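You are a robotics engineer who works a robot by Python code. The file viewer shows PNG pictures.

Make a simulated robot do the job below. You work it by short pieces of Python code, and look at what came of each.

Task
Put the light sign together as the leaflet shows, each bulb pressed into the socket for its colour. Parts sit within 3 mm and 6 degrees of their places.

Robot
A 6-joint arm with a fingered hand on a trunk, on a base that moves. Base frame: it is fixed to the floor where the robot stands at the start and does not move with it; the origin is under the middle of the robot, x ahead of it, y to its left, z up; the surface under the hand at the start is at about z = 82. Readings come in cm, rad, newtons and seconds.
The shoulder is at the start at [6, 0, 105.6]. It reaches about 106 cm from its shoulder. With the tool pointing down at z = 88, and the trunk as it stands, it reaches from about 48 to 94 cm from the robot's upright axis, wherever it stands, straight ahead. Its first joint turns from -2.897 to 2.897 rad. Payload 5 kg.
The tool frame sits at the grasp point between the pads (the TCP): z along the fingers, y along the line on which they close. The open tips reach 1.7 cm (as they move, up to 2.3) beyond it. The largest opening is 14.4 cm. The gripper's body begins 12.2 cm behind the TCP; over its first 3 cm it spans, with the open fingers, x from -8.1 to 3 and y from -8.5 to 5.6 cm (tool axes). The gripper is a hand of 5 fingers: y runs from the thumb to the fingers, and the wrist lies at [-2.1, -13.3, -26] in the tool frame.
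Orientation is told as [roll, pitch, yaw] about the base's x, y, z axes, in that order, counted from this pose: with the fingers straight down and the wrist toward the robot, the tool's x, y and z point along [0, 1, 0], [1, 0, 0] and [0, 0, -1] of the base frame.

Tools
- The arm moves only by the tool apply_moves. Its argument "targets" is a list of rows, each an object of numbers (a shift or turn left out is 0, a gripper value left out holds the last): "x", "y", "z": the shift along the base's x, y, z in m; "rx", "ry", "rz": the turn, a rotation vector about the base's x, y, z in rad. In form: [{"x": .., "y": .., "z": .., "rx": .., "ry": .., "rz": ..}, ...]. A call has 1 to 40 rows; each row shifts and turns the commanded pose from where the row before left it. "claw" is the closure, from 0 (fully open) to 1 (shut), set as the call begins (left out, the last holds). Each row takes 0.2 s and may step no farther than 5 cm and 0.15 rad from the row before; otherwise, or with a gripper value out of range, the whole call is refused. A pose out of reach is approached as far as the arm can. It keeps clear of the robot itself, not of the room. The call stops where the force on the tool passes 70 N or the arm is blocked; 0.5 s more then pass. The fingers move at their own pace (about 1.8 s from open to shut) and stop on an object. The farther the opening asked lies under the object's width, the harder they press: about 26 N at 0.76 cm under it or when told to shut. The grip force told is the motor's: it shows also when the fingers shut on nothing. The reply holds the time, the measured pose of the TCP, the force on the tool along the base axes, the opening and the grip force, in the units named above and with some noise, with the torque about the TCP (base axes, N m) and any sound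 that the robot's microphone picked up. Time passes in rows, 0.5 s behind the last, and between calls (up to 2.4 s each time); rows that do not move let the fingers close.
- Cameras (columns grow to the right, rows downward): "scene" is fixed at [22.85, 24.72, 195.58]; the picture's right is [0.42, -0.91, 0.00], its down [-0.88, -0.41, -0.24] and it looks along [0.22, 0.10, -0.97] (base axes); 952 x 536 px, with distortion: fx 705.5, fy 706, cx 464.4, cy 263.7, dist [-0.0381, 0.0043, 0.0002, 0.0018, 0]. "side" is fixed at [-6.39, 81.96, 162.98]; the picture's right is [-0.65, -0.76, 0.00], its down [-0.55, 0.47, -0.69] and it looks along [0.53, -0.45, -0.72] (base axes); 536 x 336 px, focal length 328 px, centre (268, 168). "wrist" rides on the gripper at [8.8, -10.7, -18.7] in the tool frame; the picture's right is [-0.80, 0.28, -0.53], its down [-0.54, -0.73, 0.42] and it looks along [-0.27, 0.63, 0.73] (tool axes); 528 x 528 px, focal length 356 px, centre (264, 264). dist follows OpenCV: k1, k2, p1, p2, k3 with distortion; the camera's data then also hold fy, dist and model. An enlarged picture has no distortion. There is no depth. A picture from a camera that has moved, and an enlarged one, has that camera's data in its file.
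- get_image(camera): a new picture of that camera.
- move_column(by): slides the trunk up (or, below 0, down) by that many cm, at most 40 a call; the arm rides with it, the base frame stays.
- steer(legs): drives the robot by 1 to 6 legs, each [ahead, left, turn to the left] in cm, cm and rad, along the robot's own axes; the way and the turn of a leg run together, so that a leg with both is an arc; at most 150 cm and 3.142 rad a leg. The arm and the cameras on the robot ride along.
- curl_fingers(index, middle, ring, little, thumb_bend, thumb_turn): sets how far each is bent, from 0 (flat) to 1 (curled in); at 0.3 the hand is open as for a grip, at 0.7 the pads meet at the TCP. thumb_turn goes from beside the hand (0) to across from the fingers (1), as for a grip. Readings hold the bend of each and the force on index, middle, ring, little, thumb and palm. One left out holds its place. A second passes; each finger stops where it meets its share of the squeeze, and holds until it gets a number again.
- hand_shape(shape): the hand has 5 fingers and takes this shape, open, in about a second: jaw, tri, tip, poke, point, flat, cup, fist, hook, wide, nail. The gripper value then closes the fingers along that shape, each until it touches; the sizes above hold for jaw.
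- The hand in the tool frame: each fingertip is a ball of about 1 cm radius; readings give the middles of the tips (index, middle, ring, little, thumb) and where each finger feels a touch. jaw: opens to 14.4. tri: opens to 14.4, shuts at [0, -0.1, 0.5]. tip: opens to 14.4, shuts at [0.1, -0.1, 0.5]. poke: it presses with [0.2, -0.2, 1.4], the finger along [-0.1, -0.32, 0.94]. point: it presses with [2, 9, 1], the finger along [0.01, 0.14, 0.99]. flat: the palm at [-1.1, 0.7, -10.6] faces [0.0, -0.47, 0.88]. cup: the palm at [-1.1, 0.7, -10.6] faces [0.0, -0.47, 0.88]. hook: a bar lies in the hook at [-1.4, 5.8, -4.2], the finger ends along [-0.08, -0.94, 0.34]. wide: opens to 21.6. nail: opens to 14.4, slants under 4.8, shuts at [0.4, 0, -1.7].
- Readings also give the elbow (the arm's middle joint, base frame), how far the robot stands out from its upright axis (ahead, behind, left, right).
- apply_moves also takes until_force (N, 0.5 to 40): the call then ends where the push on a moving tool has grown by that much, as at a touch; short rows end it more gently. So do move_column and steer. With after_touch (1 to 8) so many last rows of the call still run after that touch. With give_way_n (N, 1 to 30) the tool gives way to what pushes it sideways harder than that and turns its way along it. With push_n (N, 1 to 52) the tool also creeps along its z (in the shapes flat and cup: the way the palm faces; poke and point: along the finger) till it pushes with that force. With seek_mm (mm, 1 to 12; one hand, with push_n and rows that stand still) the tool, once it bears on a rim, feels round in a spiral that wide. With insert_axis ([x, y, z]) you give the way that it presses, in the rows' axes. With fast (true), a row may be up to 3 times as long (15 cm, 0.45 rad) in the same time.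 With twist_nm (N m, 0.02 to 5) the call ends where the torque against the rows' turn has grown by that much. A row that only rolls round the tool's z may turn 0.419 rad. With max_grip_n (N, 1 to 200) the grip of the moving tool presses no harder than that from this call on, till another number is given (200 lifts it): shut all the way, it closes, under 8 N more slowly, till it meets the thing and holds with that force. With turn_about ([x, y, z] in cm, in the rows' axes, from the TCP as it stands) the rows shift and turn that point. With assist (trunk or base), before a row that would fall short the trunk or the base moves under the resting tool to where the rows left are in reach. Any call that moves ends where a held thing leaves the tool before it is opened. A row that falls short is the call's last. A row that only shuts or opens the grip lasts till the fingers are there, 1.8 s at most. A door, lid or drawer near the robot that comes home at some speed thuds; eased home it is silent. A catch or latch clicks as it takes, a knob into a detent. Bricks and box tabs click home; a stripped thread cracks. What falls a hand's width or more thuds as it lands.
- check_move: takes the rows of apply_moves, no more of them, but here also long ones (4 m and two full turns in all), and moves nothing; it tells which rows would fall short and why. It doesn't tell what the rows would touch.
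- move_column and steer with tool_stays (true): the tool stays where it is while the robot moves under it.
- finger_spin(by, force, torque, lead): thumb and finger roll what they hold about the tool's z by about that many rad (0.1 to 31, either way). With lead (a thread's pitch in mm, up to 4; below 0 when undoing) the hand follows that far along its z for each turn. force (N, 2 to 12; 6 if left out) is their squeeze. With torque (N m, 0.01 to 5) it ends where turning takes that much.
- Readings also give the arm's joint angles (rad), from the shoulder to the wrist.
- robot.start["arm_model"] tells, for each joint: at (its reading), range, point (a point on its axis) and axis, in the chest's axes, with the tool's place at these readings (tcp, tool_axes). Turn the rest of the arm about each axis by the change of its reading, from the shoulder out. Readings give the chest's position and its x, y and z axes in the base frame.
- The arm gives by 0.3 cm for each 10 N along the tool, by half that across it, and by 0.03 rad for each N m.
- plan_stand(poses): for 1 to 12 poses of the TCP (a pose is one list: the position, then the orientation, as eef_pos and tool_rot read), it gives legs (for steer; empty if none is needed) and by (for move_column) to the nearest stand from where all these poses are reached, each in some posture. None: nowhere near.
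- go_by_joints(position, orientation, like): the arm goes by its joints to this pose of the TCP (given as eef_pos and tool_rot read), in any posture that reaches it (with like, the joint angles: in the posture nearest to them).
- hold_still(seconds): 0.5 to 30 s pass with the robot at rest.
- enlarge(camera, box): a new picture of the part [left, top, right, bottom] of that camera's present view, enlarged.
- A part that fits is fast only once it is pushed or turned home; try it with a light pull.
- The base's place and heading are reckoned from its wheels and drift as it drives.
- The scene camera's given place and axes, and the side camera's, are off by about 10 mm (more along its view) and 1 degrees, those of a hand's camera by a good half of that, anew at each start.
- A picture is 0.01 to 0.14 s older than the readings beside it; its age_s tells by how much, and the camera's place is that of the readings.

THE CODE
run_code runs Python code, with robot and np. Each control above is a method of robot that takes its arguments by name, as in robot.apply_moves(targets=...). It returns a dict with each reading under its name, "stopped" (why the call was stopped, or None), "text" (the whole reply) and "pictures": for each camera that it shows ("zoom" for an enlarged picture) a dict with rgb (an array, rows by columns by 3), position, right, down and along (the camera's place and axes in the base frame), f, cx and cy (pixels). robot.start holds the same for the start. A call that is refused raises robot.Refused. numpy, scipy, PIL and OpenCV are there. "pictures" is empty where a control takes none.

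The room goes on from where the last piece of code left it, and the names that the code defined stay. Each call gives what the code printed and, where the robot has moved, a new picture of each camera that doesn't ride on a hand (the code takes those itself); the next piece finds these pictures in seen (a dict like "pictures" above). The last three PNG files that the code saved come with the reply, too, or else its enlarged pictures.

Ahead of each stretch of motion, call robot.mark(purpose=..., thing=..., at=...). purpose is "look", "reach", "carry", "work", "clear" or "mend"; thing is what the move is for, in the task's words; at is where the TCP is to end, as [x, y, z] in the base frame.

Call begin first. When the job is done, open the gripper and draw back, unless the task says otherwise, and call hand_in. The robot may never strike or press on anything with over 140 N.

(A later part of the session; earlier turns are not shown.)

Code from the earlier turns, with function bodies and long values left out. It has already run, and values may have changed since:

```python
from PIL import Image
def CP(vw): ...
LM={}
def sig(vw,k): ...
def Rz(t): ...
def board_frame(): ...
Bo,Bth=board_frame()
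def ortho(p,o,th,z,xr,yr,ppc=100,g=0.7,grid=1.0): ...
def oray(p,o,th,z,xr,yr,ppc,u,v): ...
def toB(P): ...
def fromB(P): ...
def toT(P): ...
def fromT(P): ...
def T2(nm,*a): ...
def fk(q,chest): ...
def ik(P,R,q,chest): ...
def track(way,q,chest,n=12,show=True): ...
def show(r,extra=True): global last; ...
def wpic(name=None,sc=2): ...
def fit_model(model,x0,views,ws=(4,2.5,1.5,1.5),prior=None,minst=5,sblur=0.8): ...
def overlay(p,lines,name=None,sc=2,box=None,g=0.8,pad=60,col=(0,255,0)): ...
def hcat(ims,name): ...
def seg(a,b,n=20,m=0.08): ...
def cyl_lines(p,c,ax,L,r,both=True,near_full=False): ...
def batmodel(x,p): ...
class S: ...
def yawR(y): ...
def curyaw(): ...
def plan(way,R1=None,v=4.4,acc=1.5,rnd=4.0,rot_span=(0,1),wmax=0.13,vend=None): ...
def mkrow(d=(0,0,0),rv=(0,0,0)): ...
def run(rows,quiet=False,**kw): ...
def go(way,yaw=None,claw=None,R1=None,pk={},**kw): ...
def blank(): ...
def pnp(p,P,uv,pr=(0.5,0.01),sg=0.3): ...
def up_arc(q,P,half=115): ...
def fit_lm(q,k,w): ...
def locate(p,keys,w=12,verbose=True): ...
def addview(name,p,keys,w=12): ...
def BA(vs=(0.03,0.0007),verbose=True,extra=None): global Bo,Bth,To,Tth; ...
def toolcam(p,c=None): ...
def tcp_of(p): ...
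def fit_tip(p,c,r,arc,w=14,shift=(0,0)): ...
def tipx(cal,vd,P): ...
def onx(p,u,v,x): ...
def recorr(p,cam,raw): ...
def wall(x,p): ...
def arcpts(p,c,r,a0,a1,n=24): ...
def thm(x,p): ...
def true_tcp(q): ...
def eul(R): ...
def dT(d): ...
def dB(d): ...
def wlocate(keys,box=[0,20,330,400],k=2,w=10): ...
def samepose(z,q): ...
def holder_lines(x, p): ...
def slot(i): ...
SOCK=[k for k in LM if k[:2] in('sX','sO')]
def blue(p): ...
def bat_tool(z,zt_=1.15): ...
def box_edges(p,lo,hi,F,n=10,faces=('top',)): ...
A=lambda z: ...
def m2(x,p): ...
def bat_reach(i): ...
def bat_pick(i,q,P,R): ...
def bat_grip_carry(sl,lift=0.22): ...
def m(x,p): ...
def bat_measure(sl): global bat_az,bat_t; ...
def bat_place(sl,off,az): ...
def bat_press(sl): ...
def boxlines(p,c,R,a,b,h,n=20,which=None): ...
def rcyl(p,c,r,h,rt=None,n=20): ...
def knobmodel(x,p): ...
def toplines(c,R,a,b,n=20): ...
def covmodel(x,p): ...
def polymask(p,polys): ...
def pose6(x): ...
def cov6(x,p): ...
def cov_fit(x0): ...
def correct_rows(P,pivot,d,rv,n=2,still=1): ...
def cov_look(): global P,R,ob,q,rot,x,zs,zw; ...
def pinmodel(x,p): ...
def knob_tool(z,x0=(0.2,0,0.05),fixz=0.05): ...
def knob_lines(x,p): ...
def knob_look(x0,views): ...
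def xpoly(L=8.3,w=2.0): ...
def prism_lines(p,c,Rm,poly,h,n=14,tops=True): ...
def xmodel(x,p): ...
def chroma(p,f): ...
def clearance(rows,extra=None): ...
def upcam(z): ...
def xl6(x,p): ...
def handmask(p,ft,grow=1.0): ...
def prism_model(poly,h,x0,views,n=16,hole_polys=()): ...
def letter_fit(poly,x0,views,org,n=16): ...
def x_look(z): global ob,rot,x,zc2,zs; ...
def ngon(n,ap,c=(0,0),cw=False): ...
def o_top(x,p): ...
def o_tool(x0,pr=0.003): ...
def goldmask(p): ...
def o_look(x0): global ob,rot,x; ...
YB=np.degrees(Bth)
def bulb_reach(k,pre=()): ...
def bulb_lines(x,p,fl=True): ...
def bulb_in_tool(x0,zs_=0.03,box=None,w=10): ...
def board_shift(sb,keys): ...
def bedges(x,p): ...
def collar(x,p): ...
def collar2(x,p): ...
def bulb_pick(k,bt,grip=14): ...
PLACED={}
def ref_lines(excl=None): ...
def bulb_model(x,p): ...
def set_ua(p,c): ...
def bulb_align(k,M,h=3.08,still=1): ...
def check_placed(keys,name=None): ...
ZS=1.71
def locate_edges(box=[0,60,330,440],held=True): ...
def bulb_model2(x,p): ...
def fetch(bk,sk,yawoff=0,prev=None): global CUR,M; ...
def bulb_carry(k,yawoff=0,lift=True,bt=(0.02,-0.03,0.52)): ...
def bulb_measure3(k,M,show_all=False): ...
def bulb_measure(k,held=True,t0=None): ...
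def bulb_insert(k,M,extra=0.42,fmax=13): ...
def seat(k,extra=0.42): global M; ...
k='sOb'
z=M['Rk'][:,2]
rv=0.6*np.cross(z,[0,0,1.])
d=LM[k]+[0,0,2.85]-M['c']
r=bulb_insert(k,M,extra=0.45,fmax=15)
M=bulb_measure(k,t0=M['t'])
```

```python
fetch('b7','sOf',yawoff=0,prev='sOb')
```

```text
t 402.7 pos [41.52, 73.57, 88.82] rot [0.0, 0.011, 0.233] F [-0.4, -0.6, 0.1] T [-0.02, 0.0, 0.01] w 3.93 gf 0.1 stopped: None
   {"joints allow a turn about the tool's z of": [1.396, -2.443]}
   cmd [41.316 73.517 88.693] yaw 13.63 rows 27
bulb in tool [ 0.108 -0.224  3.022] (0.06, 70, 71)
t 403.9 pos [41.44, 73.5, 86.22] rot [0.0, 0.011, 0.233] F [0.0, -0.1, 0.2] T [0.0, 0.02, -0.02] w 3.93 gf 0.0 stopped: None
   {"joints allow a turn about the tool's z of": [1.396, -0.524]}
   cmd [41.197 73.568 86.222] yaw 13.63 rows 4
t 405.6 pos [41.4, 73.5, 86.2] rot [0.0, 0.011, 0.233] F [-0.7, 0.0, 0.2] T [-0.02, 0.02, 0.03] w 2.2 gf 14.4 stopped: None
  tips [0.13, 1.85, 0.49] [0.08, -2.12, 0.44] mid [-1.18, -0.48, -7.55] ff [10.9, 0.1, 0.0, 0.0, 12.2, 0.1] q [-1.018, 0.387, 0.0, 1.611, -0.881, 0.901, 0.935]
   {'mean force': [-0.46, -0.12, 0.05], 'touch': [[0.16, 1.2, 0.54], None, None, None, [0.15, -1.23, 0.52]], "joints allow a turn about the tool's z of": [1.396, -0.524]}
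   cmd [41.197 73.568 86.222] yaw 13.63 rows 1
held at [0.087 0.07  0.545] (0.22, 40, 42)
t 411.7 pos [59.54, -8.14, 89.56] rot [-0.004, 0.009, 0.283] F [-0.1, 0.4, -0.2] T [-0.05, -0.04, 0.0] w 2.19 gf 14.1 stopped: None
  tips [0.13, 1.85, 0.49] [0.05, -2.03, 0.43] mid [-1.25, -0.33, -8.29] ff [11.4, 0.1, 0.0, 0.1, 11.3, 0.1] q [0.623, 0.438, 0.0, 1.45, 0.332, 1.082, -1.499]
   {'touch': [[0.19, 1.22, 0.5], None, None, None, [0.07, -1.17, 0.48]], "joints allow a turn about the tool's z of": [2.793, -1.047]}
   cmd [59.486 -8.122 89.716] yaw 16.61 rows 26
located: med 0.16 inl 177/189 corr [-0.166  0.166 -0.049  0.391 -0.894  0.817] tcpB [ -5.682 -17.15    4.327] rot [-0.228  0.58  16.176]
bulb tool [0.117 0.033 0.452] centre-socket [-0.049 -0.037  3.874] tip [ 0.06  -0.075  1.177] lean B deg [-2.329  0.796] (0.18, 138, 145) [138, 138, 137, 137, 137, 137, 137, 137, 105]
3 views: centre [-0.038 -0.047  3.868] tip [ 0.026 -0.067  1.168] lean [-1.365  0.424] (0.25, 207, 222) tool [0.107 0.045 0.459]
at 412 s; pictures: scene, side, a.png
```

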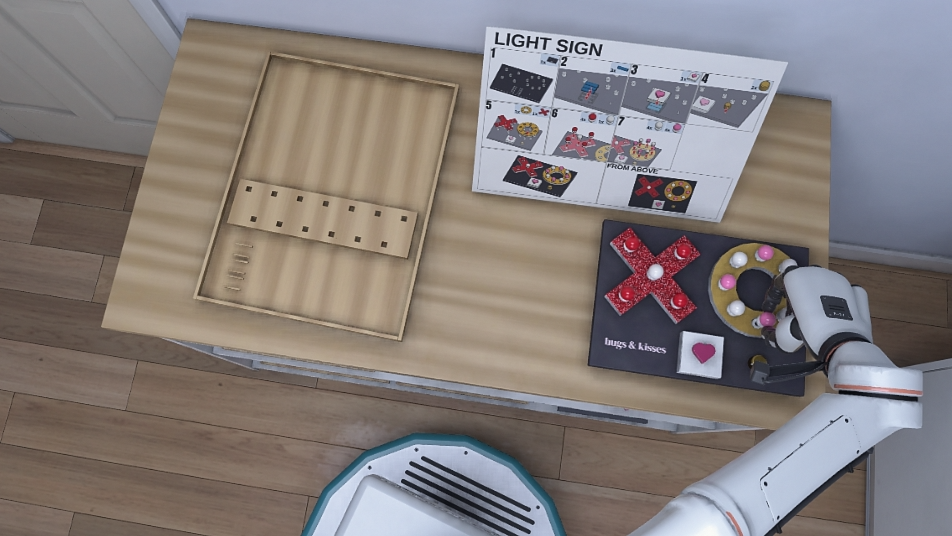

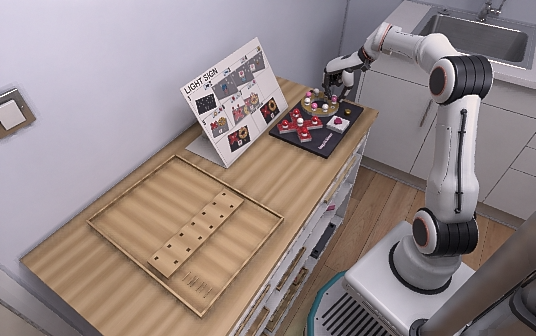

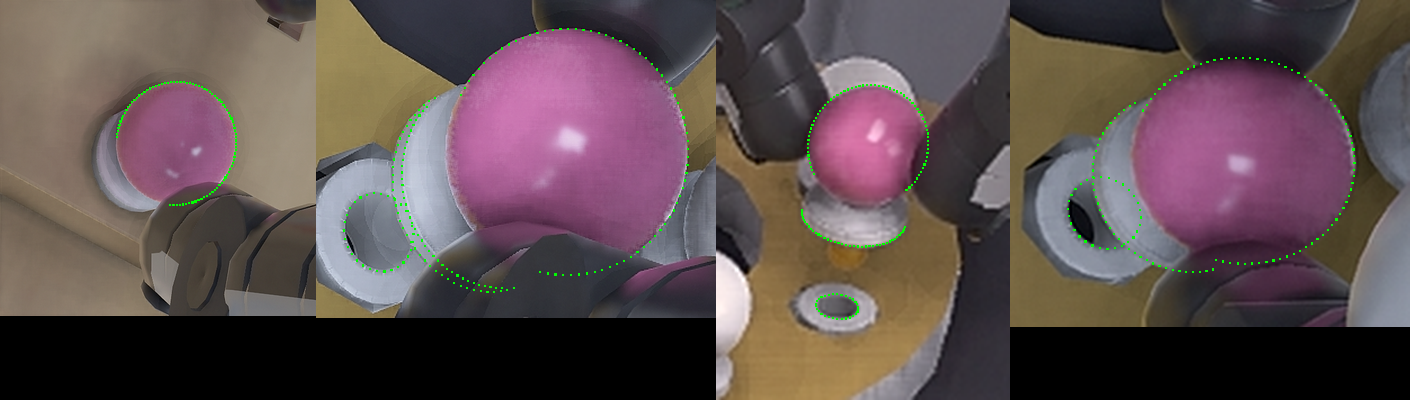

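```python
r=seat('sOf')
print(r.get('heard'),r['stopped'])
M=bulb_measure('sOf',t0=M['t']); hcat(M['ims'],'a.png')
```

```text
t 414.8 pos [59.58, -8.03, 87.35] rot [0.008, 0.027, 0.283] F [-0.5, 1.1, 6.9] T [0.02, 0.01, -0.05] w 2.19 gf 14.5 stopped: None
  tips [0.13, 1.85, 0.49] [0.05, -2.03, 0.43] mid [-1.25, -0.33, -8.29] ff [12.2, 0.1, 0.0, 0.0, 13.9, 0.1] q [0.62, 0.469, 0.0, 1.456, 0.339, 1.061, -1.499]
   {'touch': [[0.2, 1.13, 0.36], None, None, None, [0.09, -1.19, 0.52]], "joints allow a turn about the tool's z of": [2.793, -1.047], 'heard': 'snap'}
   cmd [59.516 -8.083 87.174] yaw 16.62 rows 13
snap None
located: med 0.16 inl 160/173 corr [-0.083  0.036  0.01  -1.026 -0.692  1.676] tcpB [ -5.65  -17.151   2.098] rot [ 0.436  1.448 16.129]
bulb tool [0.148 0.007 0.341] centre-socket [-0.047 -0.004  1.759] tip [ 0.094 -0.05  -0.937] lean B deg [-2.995  0.983] (0.2, 102, 123) [102, 101, 101, 100, 100, 99, 99, 96, 82]
3 views: centre [-0.041 -0.007  1.759] tip [-0.029 -0.029 -0.941] lean [-0.257  0.479] (0.28, 154, 196) tool [0.145 0.013 0.34 ]
at 415 s; pictures: scene, side, a.png
```

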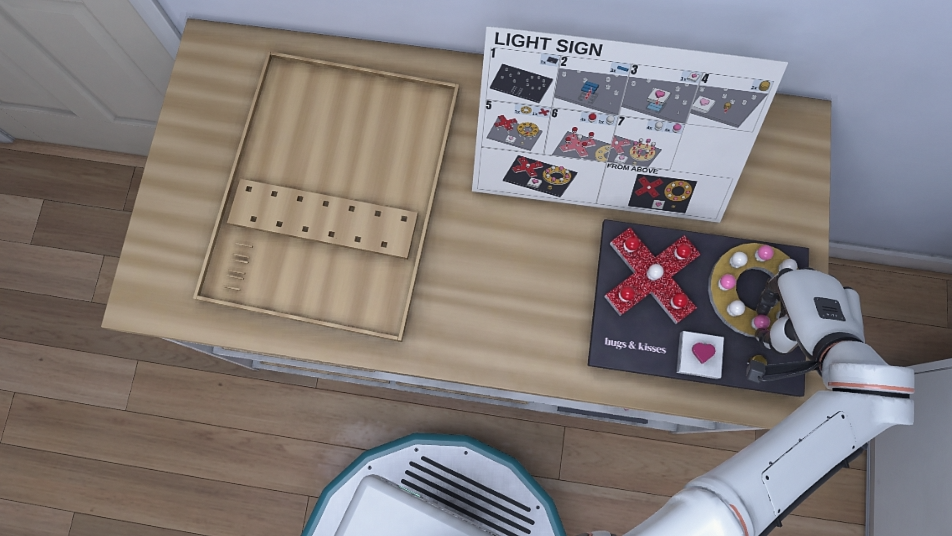

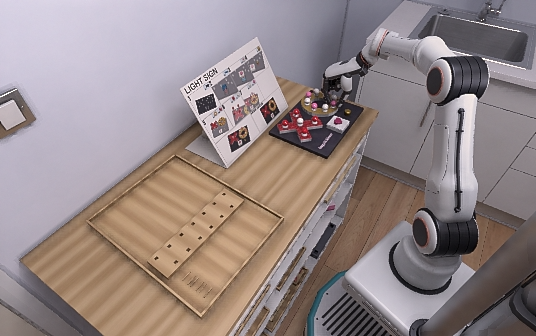

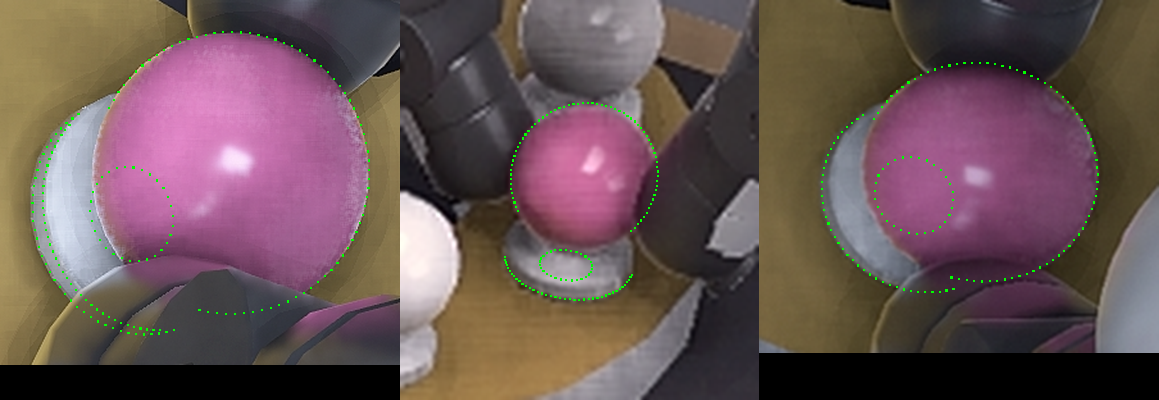

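```python
PLACED['sOf']=LM['sOf']+[0,0,ZS]
end=fromB([-10,16,99-Bo[2]])
robot.mark(purpose='clear',thing='pink bulb',at=list(end))
a=S.pos.copy(); a[2]=96.5
rows=plan([a,end],yawR(YB),rnd=[3.0])
cl=clearance(rows); print('clearance',cl,len(rows),end)
zs=S.pos[2]+100*np.cumsum([w['z'] for w in rows]); print(np.round(zs,1))
chk=robot.check_move(targets=rows); print(chk['text'][:400])
```

```text
clearance 13.168815131167861 13 [45.866 22.393 99.   ]
[88.1 90.4 94.1 96.4 97.1 97.4 97.7 98.  98.3 98.6 98.8 98.9 99. ]
every row is in reach
fingertips at the last pose, as now bent (base frame): [[47.9, 23.1, 98.4], [46.2, 21.3, 107.2], [46.6, 18.9, 108.2], [47.0, 17.2, 108.9], [44.1, 21.9, 98.5]]
at 415 s; pictures: scene, side
```

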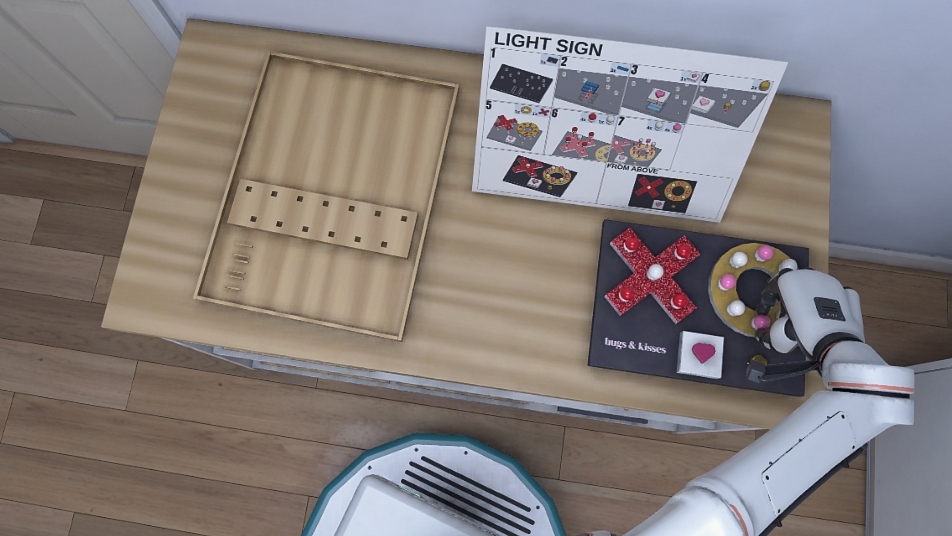

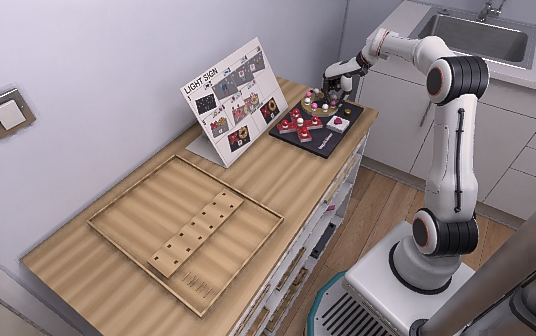

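```python
end=np.array([44.,-9.,100.])
robot.mark(purpose='clear',thing='pink bulb',at=list(end))
a=S.pos.copy(); a[2]=96.5
rows=plan([a,end],yawR(YB-8),rnd=[3.0],rot_span=(0.3,0.95))
zs=S.pos[2]+100*np.cumsum([w['z'] for w in rows]); print(np.round(zs,1))
chk=robot.check_move(targets=rows); print(chk['text'][:60]); assert 'every row' in chk['text']
n=int(np.argmax(zs>93.5))+1
run([mkrow(),mkrow()]+rows[:n],claw=0.745,quiet=True)
r=run(rows[n:],claw=0.0)
print(r.get('heard'))
```

```text
[ 88.1  90.3  94.   96.7  98.   98.8  99.5  99.8 100. ]
every row is in reach
fingertips at the last pose, as now be
t 417.9 pos [59.57, -8.16, 93.88] rot [0.006, 0.027, 0.283] F [0.1, -0.1, -0.8] T [0.01, -0.02, 0.0] w 3.82 gf 0.1 stopped: None
   {"joints allow a turn about the tool's z of": [2.618, -0.873]}
   cmd [59.466 -8.086 93.967] yaw 16.62 rows 5
t 419.6 pos [44.12, -9.07, 99.86] rot [0.001, 0.003, 0.151] F [0.5, -0.9, 0.1] T [0.05, 0.02, 0.0] w 13.18 gf 0.0 stopped: None
  tips [0.0, 8.13, 0.38] [0.01, -8.24, 0.31] mid [-1.15, -0.58, -6.76] ff [0.0, 0.0, 0.0, 0.1, 0.0, 0.1] q [0.82, 0.033, 0.0, 1.726, 0.251, 1.257, -1.531]
   {"joints allow a turn about the tool's z of": [2.967, -1.222]}
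   cmd [ 44.  -9. 100.] yaw 8.61 rows 6
None
at 420 s; pictures: scene, side
```

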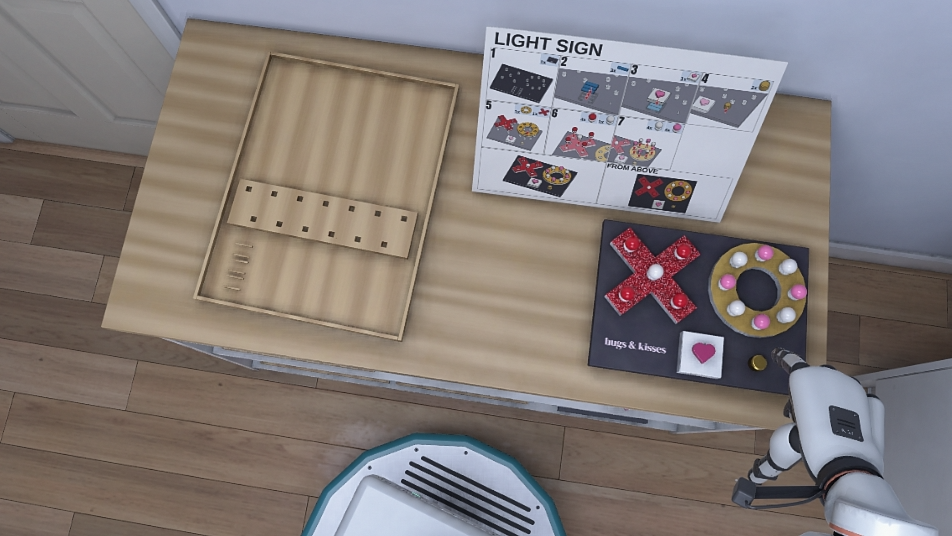

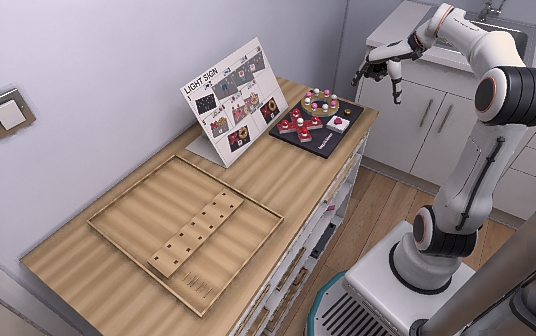

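```python
out=check_placed(list(SOCK),'a.png')
```

```text
placed sOa [ 0.007 -0.006  1.705] lean [-2.799 -4.424] (0.1, 186, 189)
placed sOb [ 0.027 -0.092  1.791] lean [2.28  0.691] (0.17, 165, 182)
placed sOc [-0.011  0.039  1.816] lean [-4.218 -5.214] (0.13, 199, 205)
placed sOd [0.02  0.003 1.735] lean [-4.    -3.976] (0.17, 184, 196)
placed sOe [ 0.022 -0.008  1.722] lean [-3.938 -3.42 ] (0.11, 175, 193)
placed sOf [ 0.025 -0.01   1.723] lean [-3.295 -2.809] (0.18, 187, 202)
placed sOg [-0.02  -0.033  1.739] lean [-2.267 -3.687] (0.15, 190, 202)
placed sOh [0.015 0.001 1.743] lean [-3.005 -3.45 ] (0.16, 180, 197)
placed sXbl [-0.014 -0.01   1.727] lean [-0.925 -2.074] (0.34, 139, 188)
placed sXbr [ 0.049 -0.03   1.765] lean [0.256 1.365] (0.34, 153, 188)
placed sXc [ 0.005 -0.001  1.736] lean [-1.463 -2.706] (0.16, 173, 184)
placed sXtl [ 0.012 -0.024  1.716] lean [-0.349 -2.728] (0.21, 161, 180)
placed sXtr [-0.019 -0.054  1.742] lean [-0.341 -3.424] (0.33, 139, 187)
at 423 s; pictures: a.png
```

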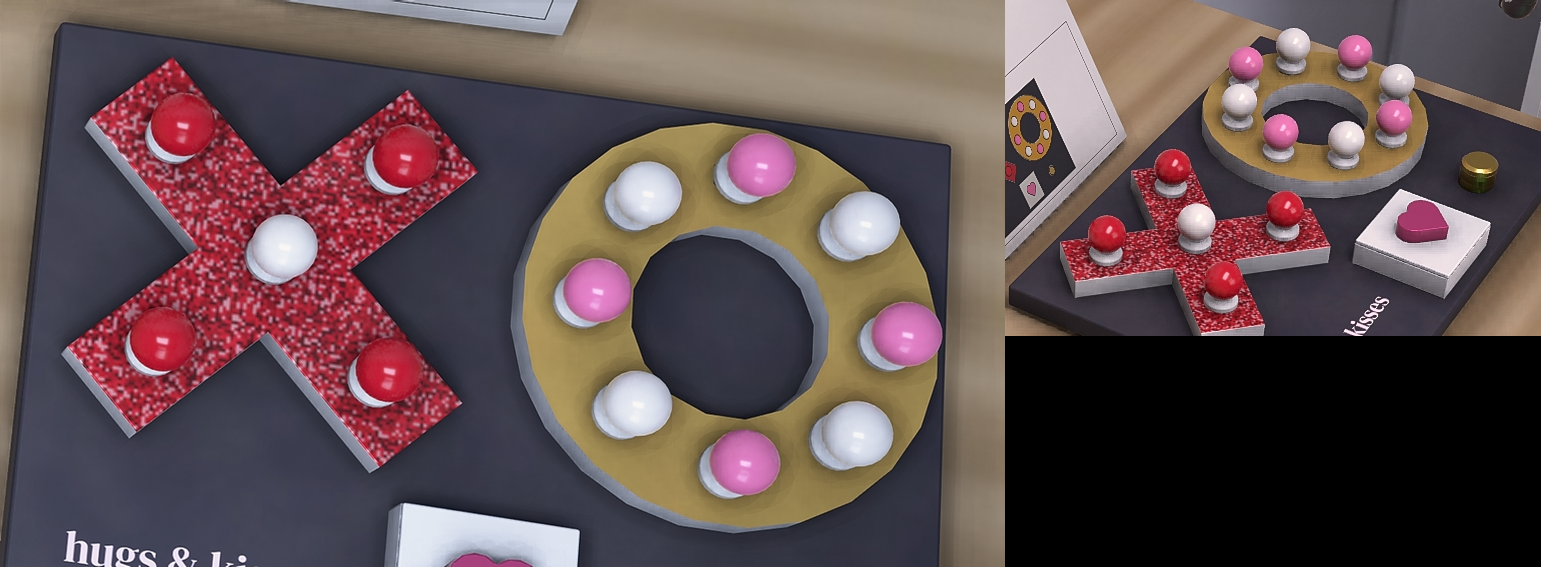

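```python
w=robot.get_image(camera='wrist')['pictures']['wrist']
def pj(p,X):
    d=np.array(X)-np.array(p['position']); z=d@np.array(p['along'])
    return np.array([p['cx']+p['f']*(d@np.array(p['right']))/z,p['cy']+p['f']*(d@np.array(p['down']))/z])
u=pj(w,LM['sOb']+[0,0,1]); print(u)
ims=[Image.fromarray(w['rgb'])]
zw=robot.enlarge(camera='wrist',box=[int(u[0]-44),int(u[1]-34),int(u[0]+44),int(u[1]+54)])['pictures']['zoom']
ims.append(Image.fromarray(zw['rgb']).resize((900,900),Image.LANCZOS))
hcat(ims,'a.png')
zs_=robot.enlarge(camera='scene',box=[715,232,815,288])['pictures']['zoom']
zd=robot.enlarge(camera='side',box=[296,82,344,112])['pictures']['zoom']
A=Image.fromarray(zs_['rgb']); Bm=Image.fromarray(zd['rgb']); print(A.size,Bm.size)
A.resize((1300,int(1300*A.size[1]/A.size[0])),Image.LANCZOS).save('b.png')
Bm.resize((1300,int(1300*Bm.size[1]/Bm.size[0])),Image.LANCZOS).save('c.png')
```

```text
[266.145 199.478]
(952, 537) (536, 336)
at 426 s; pictures: a.png, b.png, c.png
```

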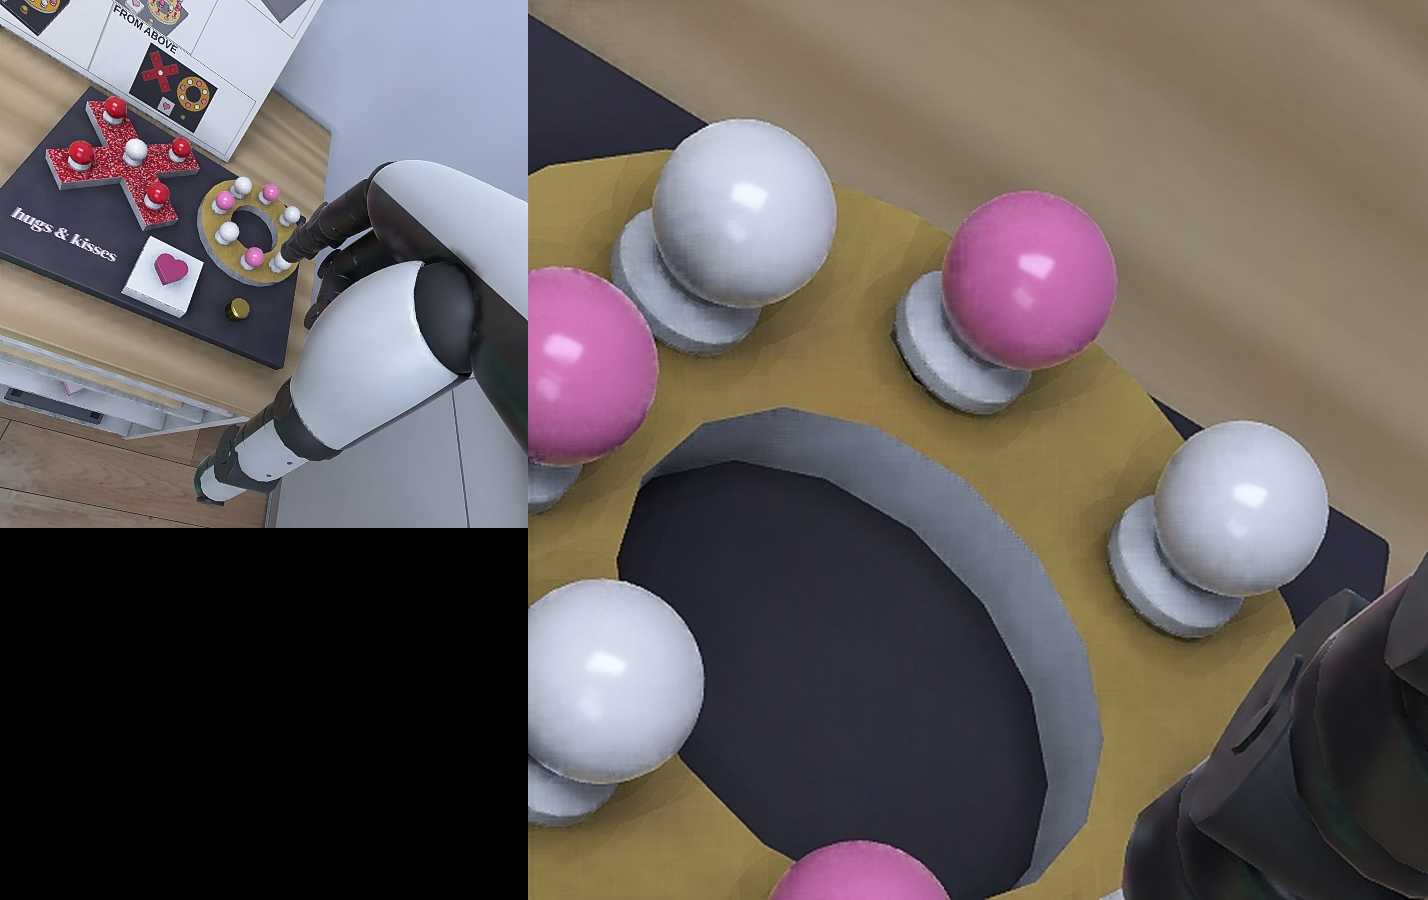

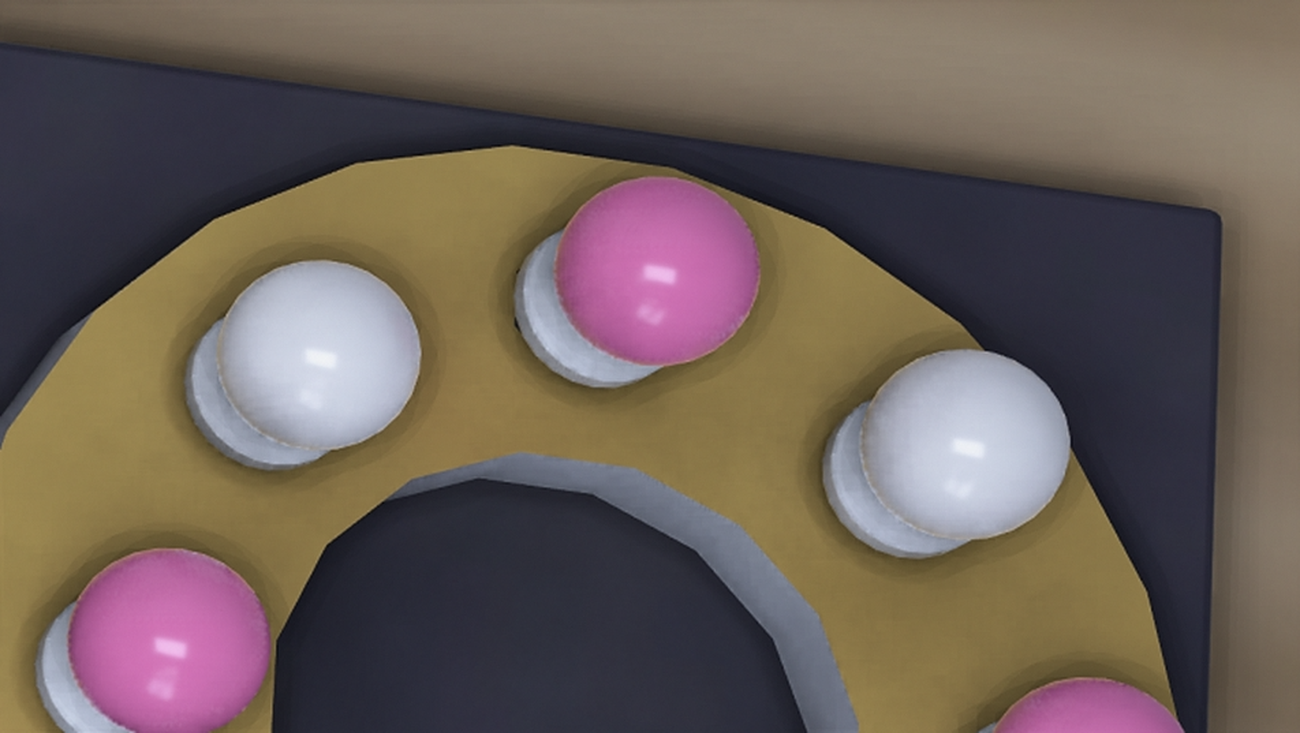

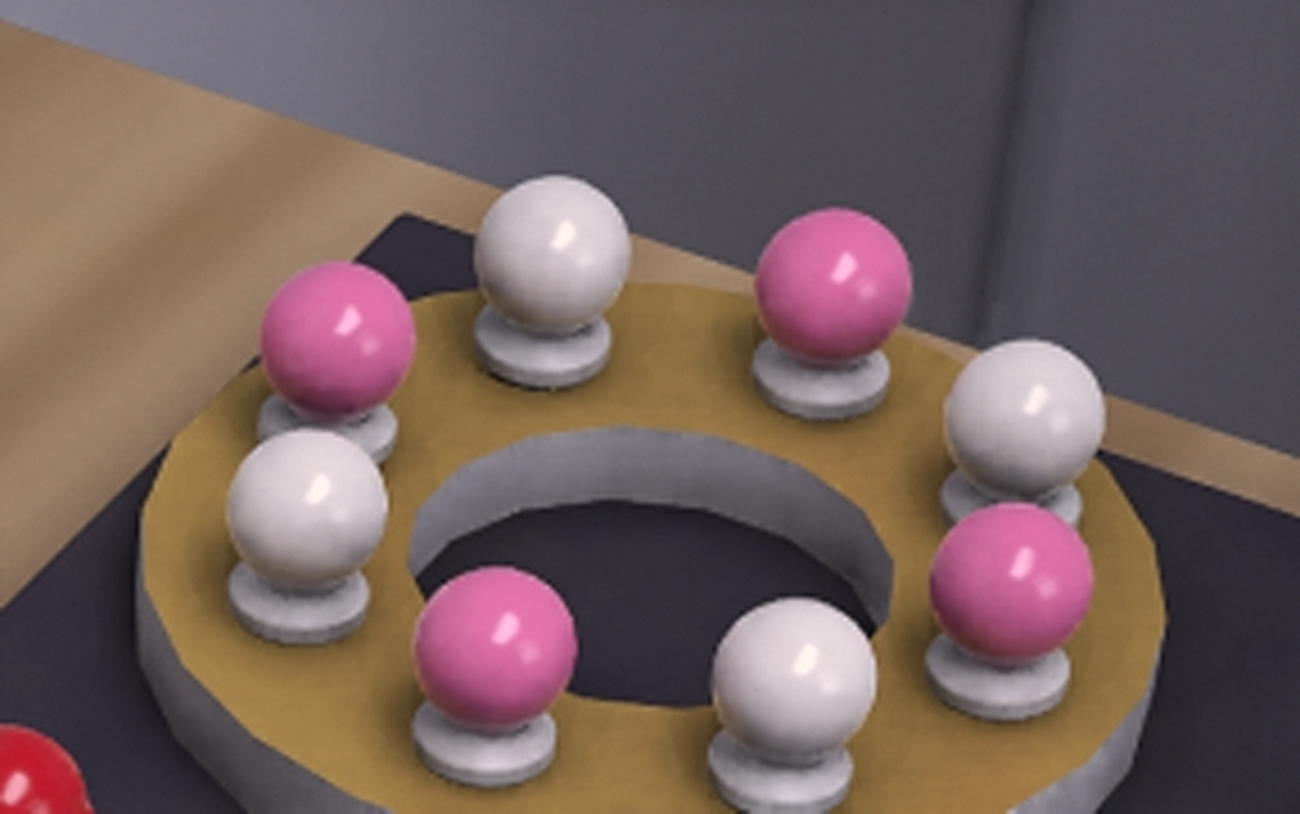

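```python
z1=robot.enlarge(camera='wrist',box=[120,30,230,140])['pictures']['zoom']
z2=robot.enlarge(camera='scene',box=[560,165,850,405])['pictures']['zoom']
z3=robot.enlarge(camera='scene',box=[620,168,708,218])['pictures']['zoom']
hcat([Image.fromarray(z1['rgb']),Image.fromarray(z3['rgb'])],'a.png')
Image.fromarray(z2['rgb']).save('b.png')
```

```text
at 428 s; pictures: a.png, b.png
```

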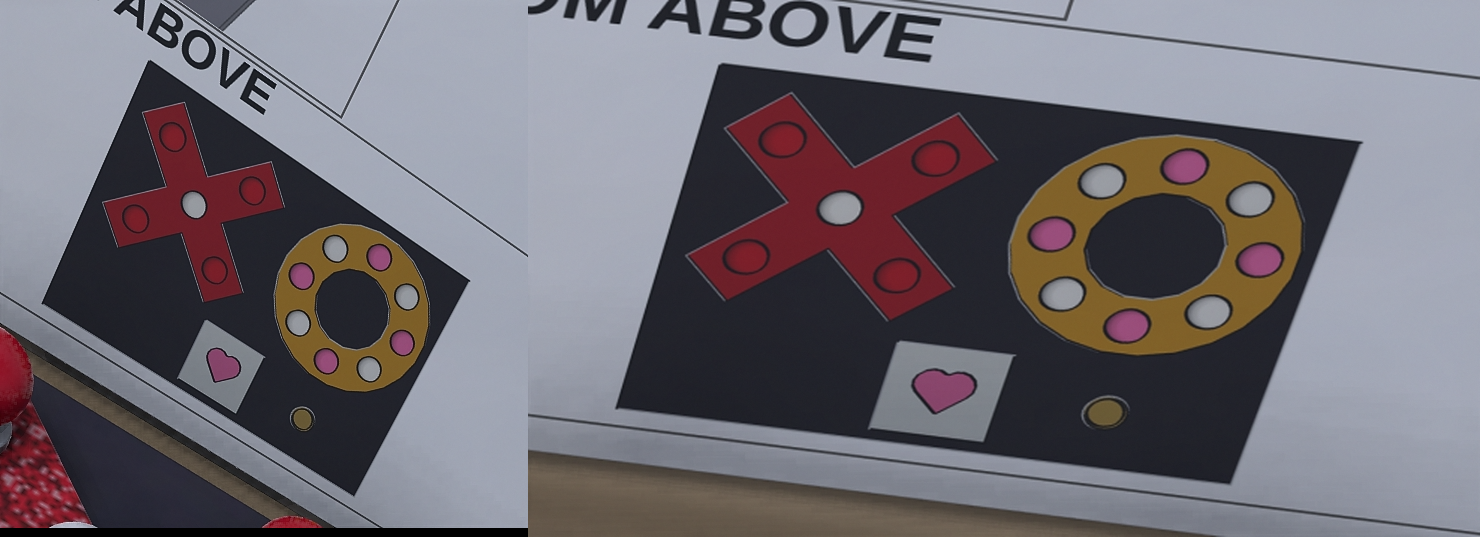

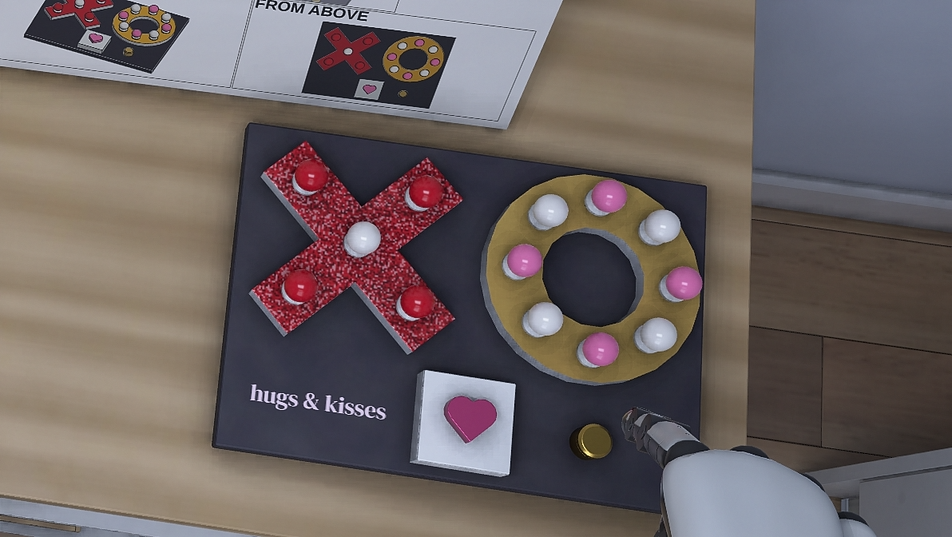

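Request:
hand_in()

```text
Handed in.
```

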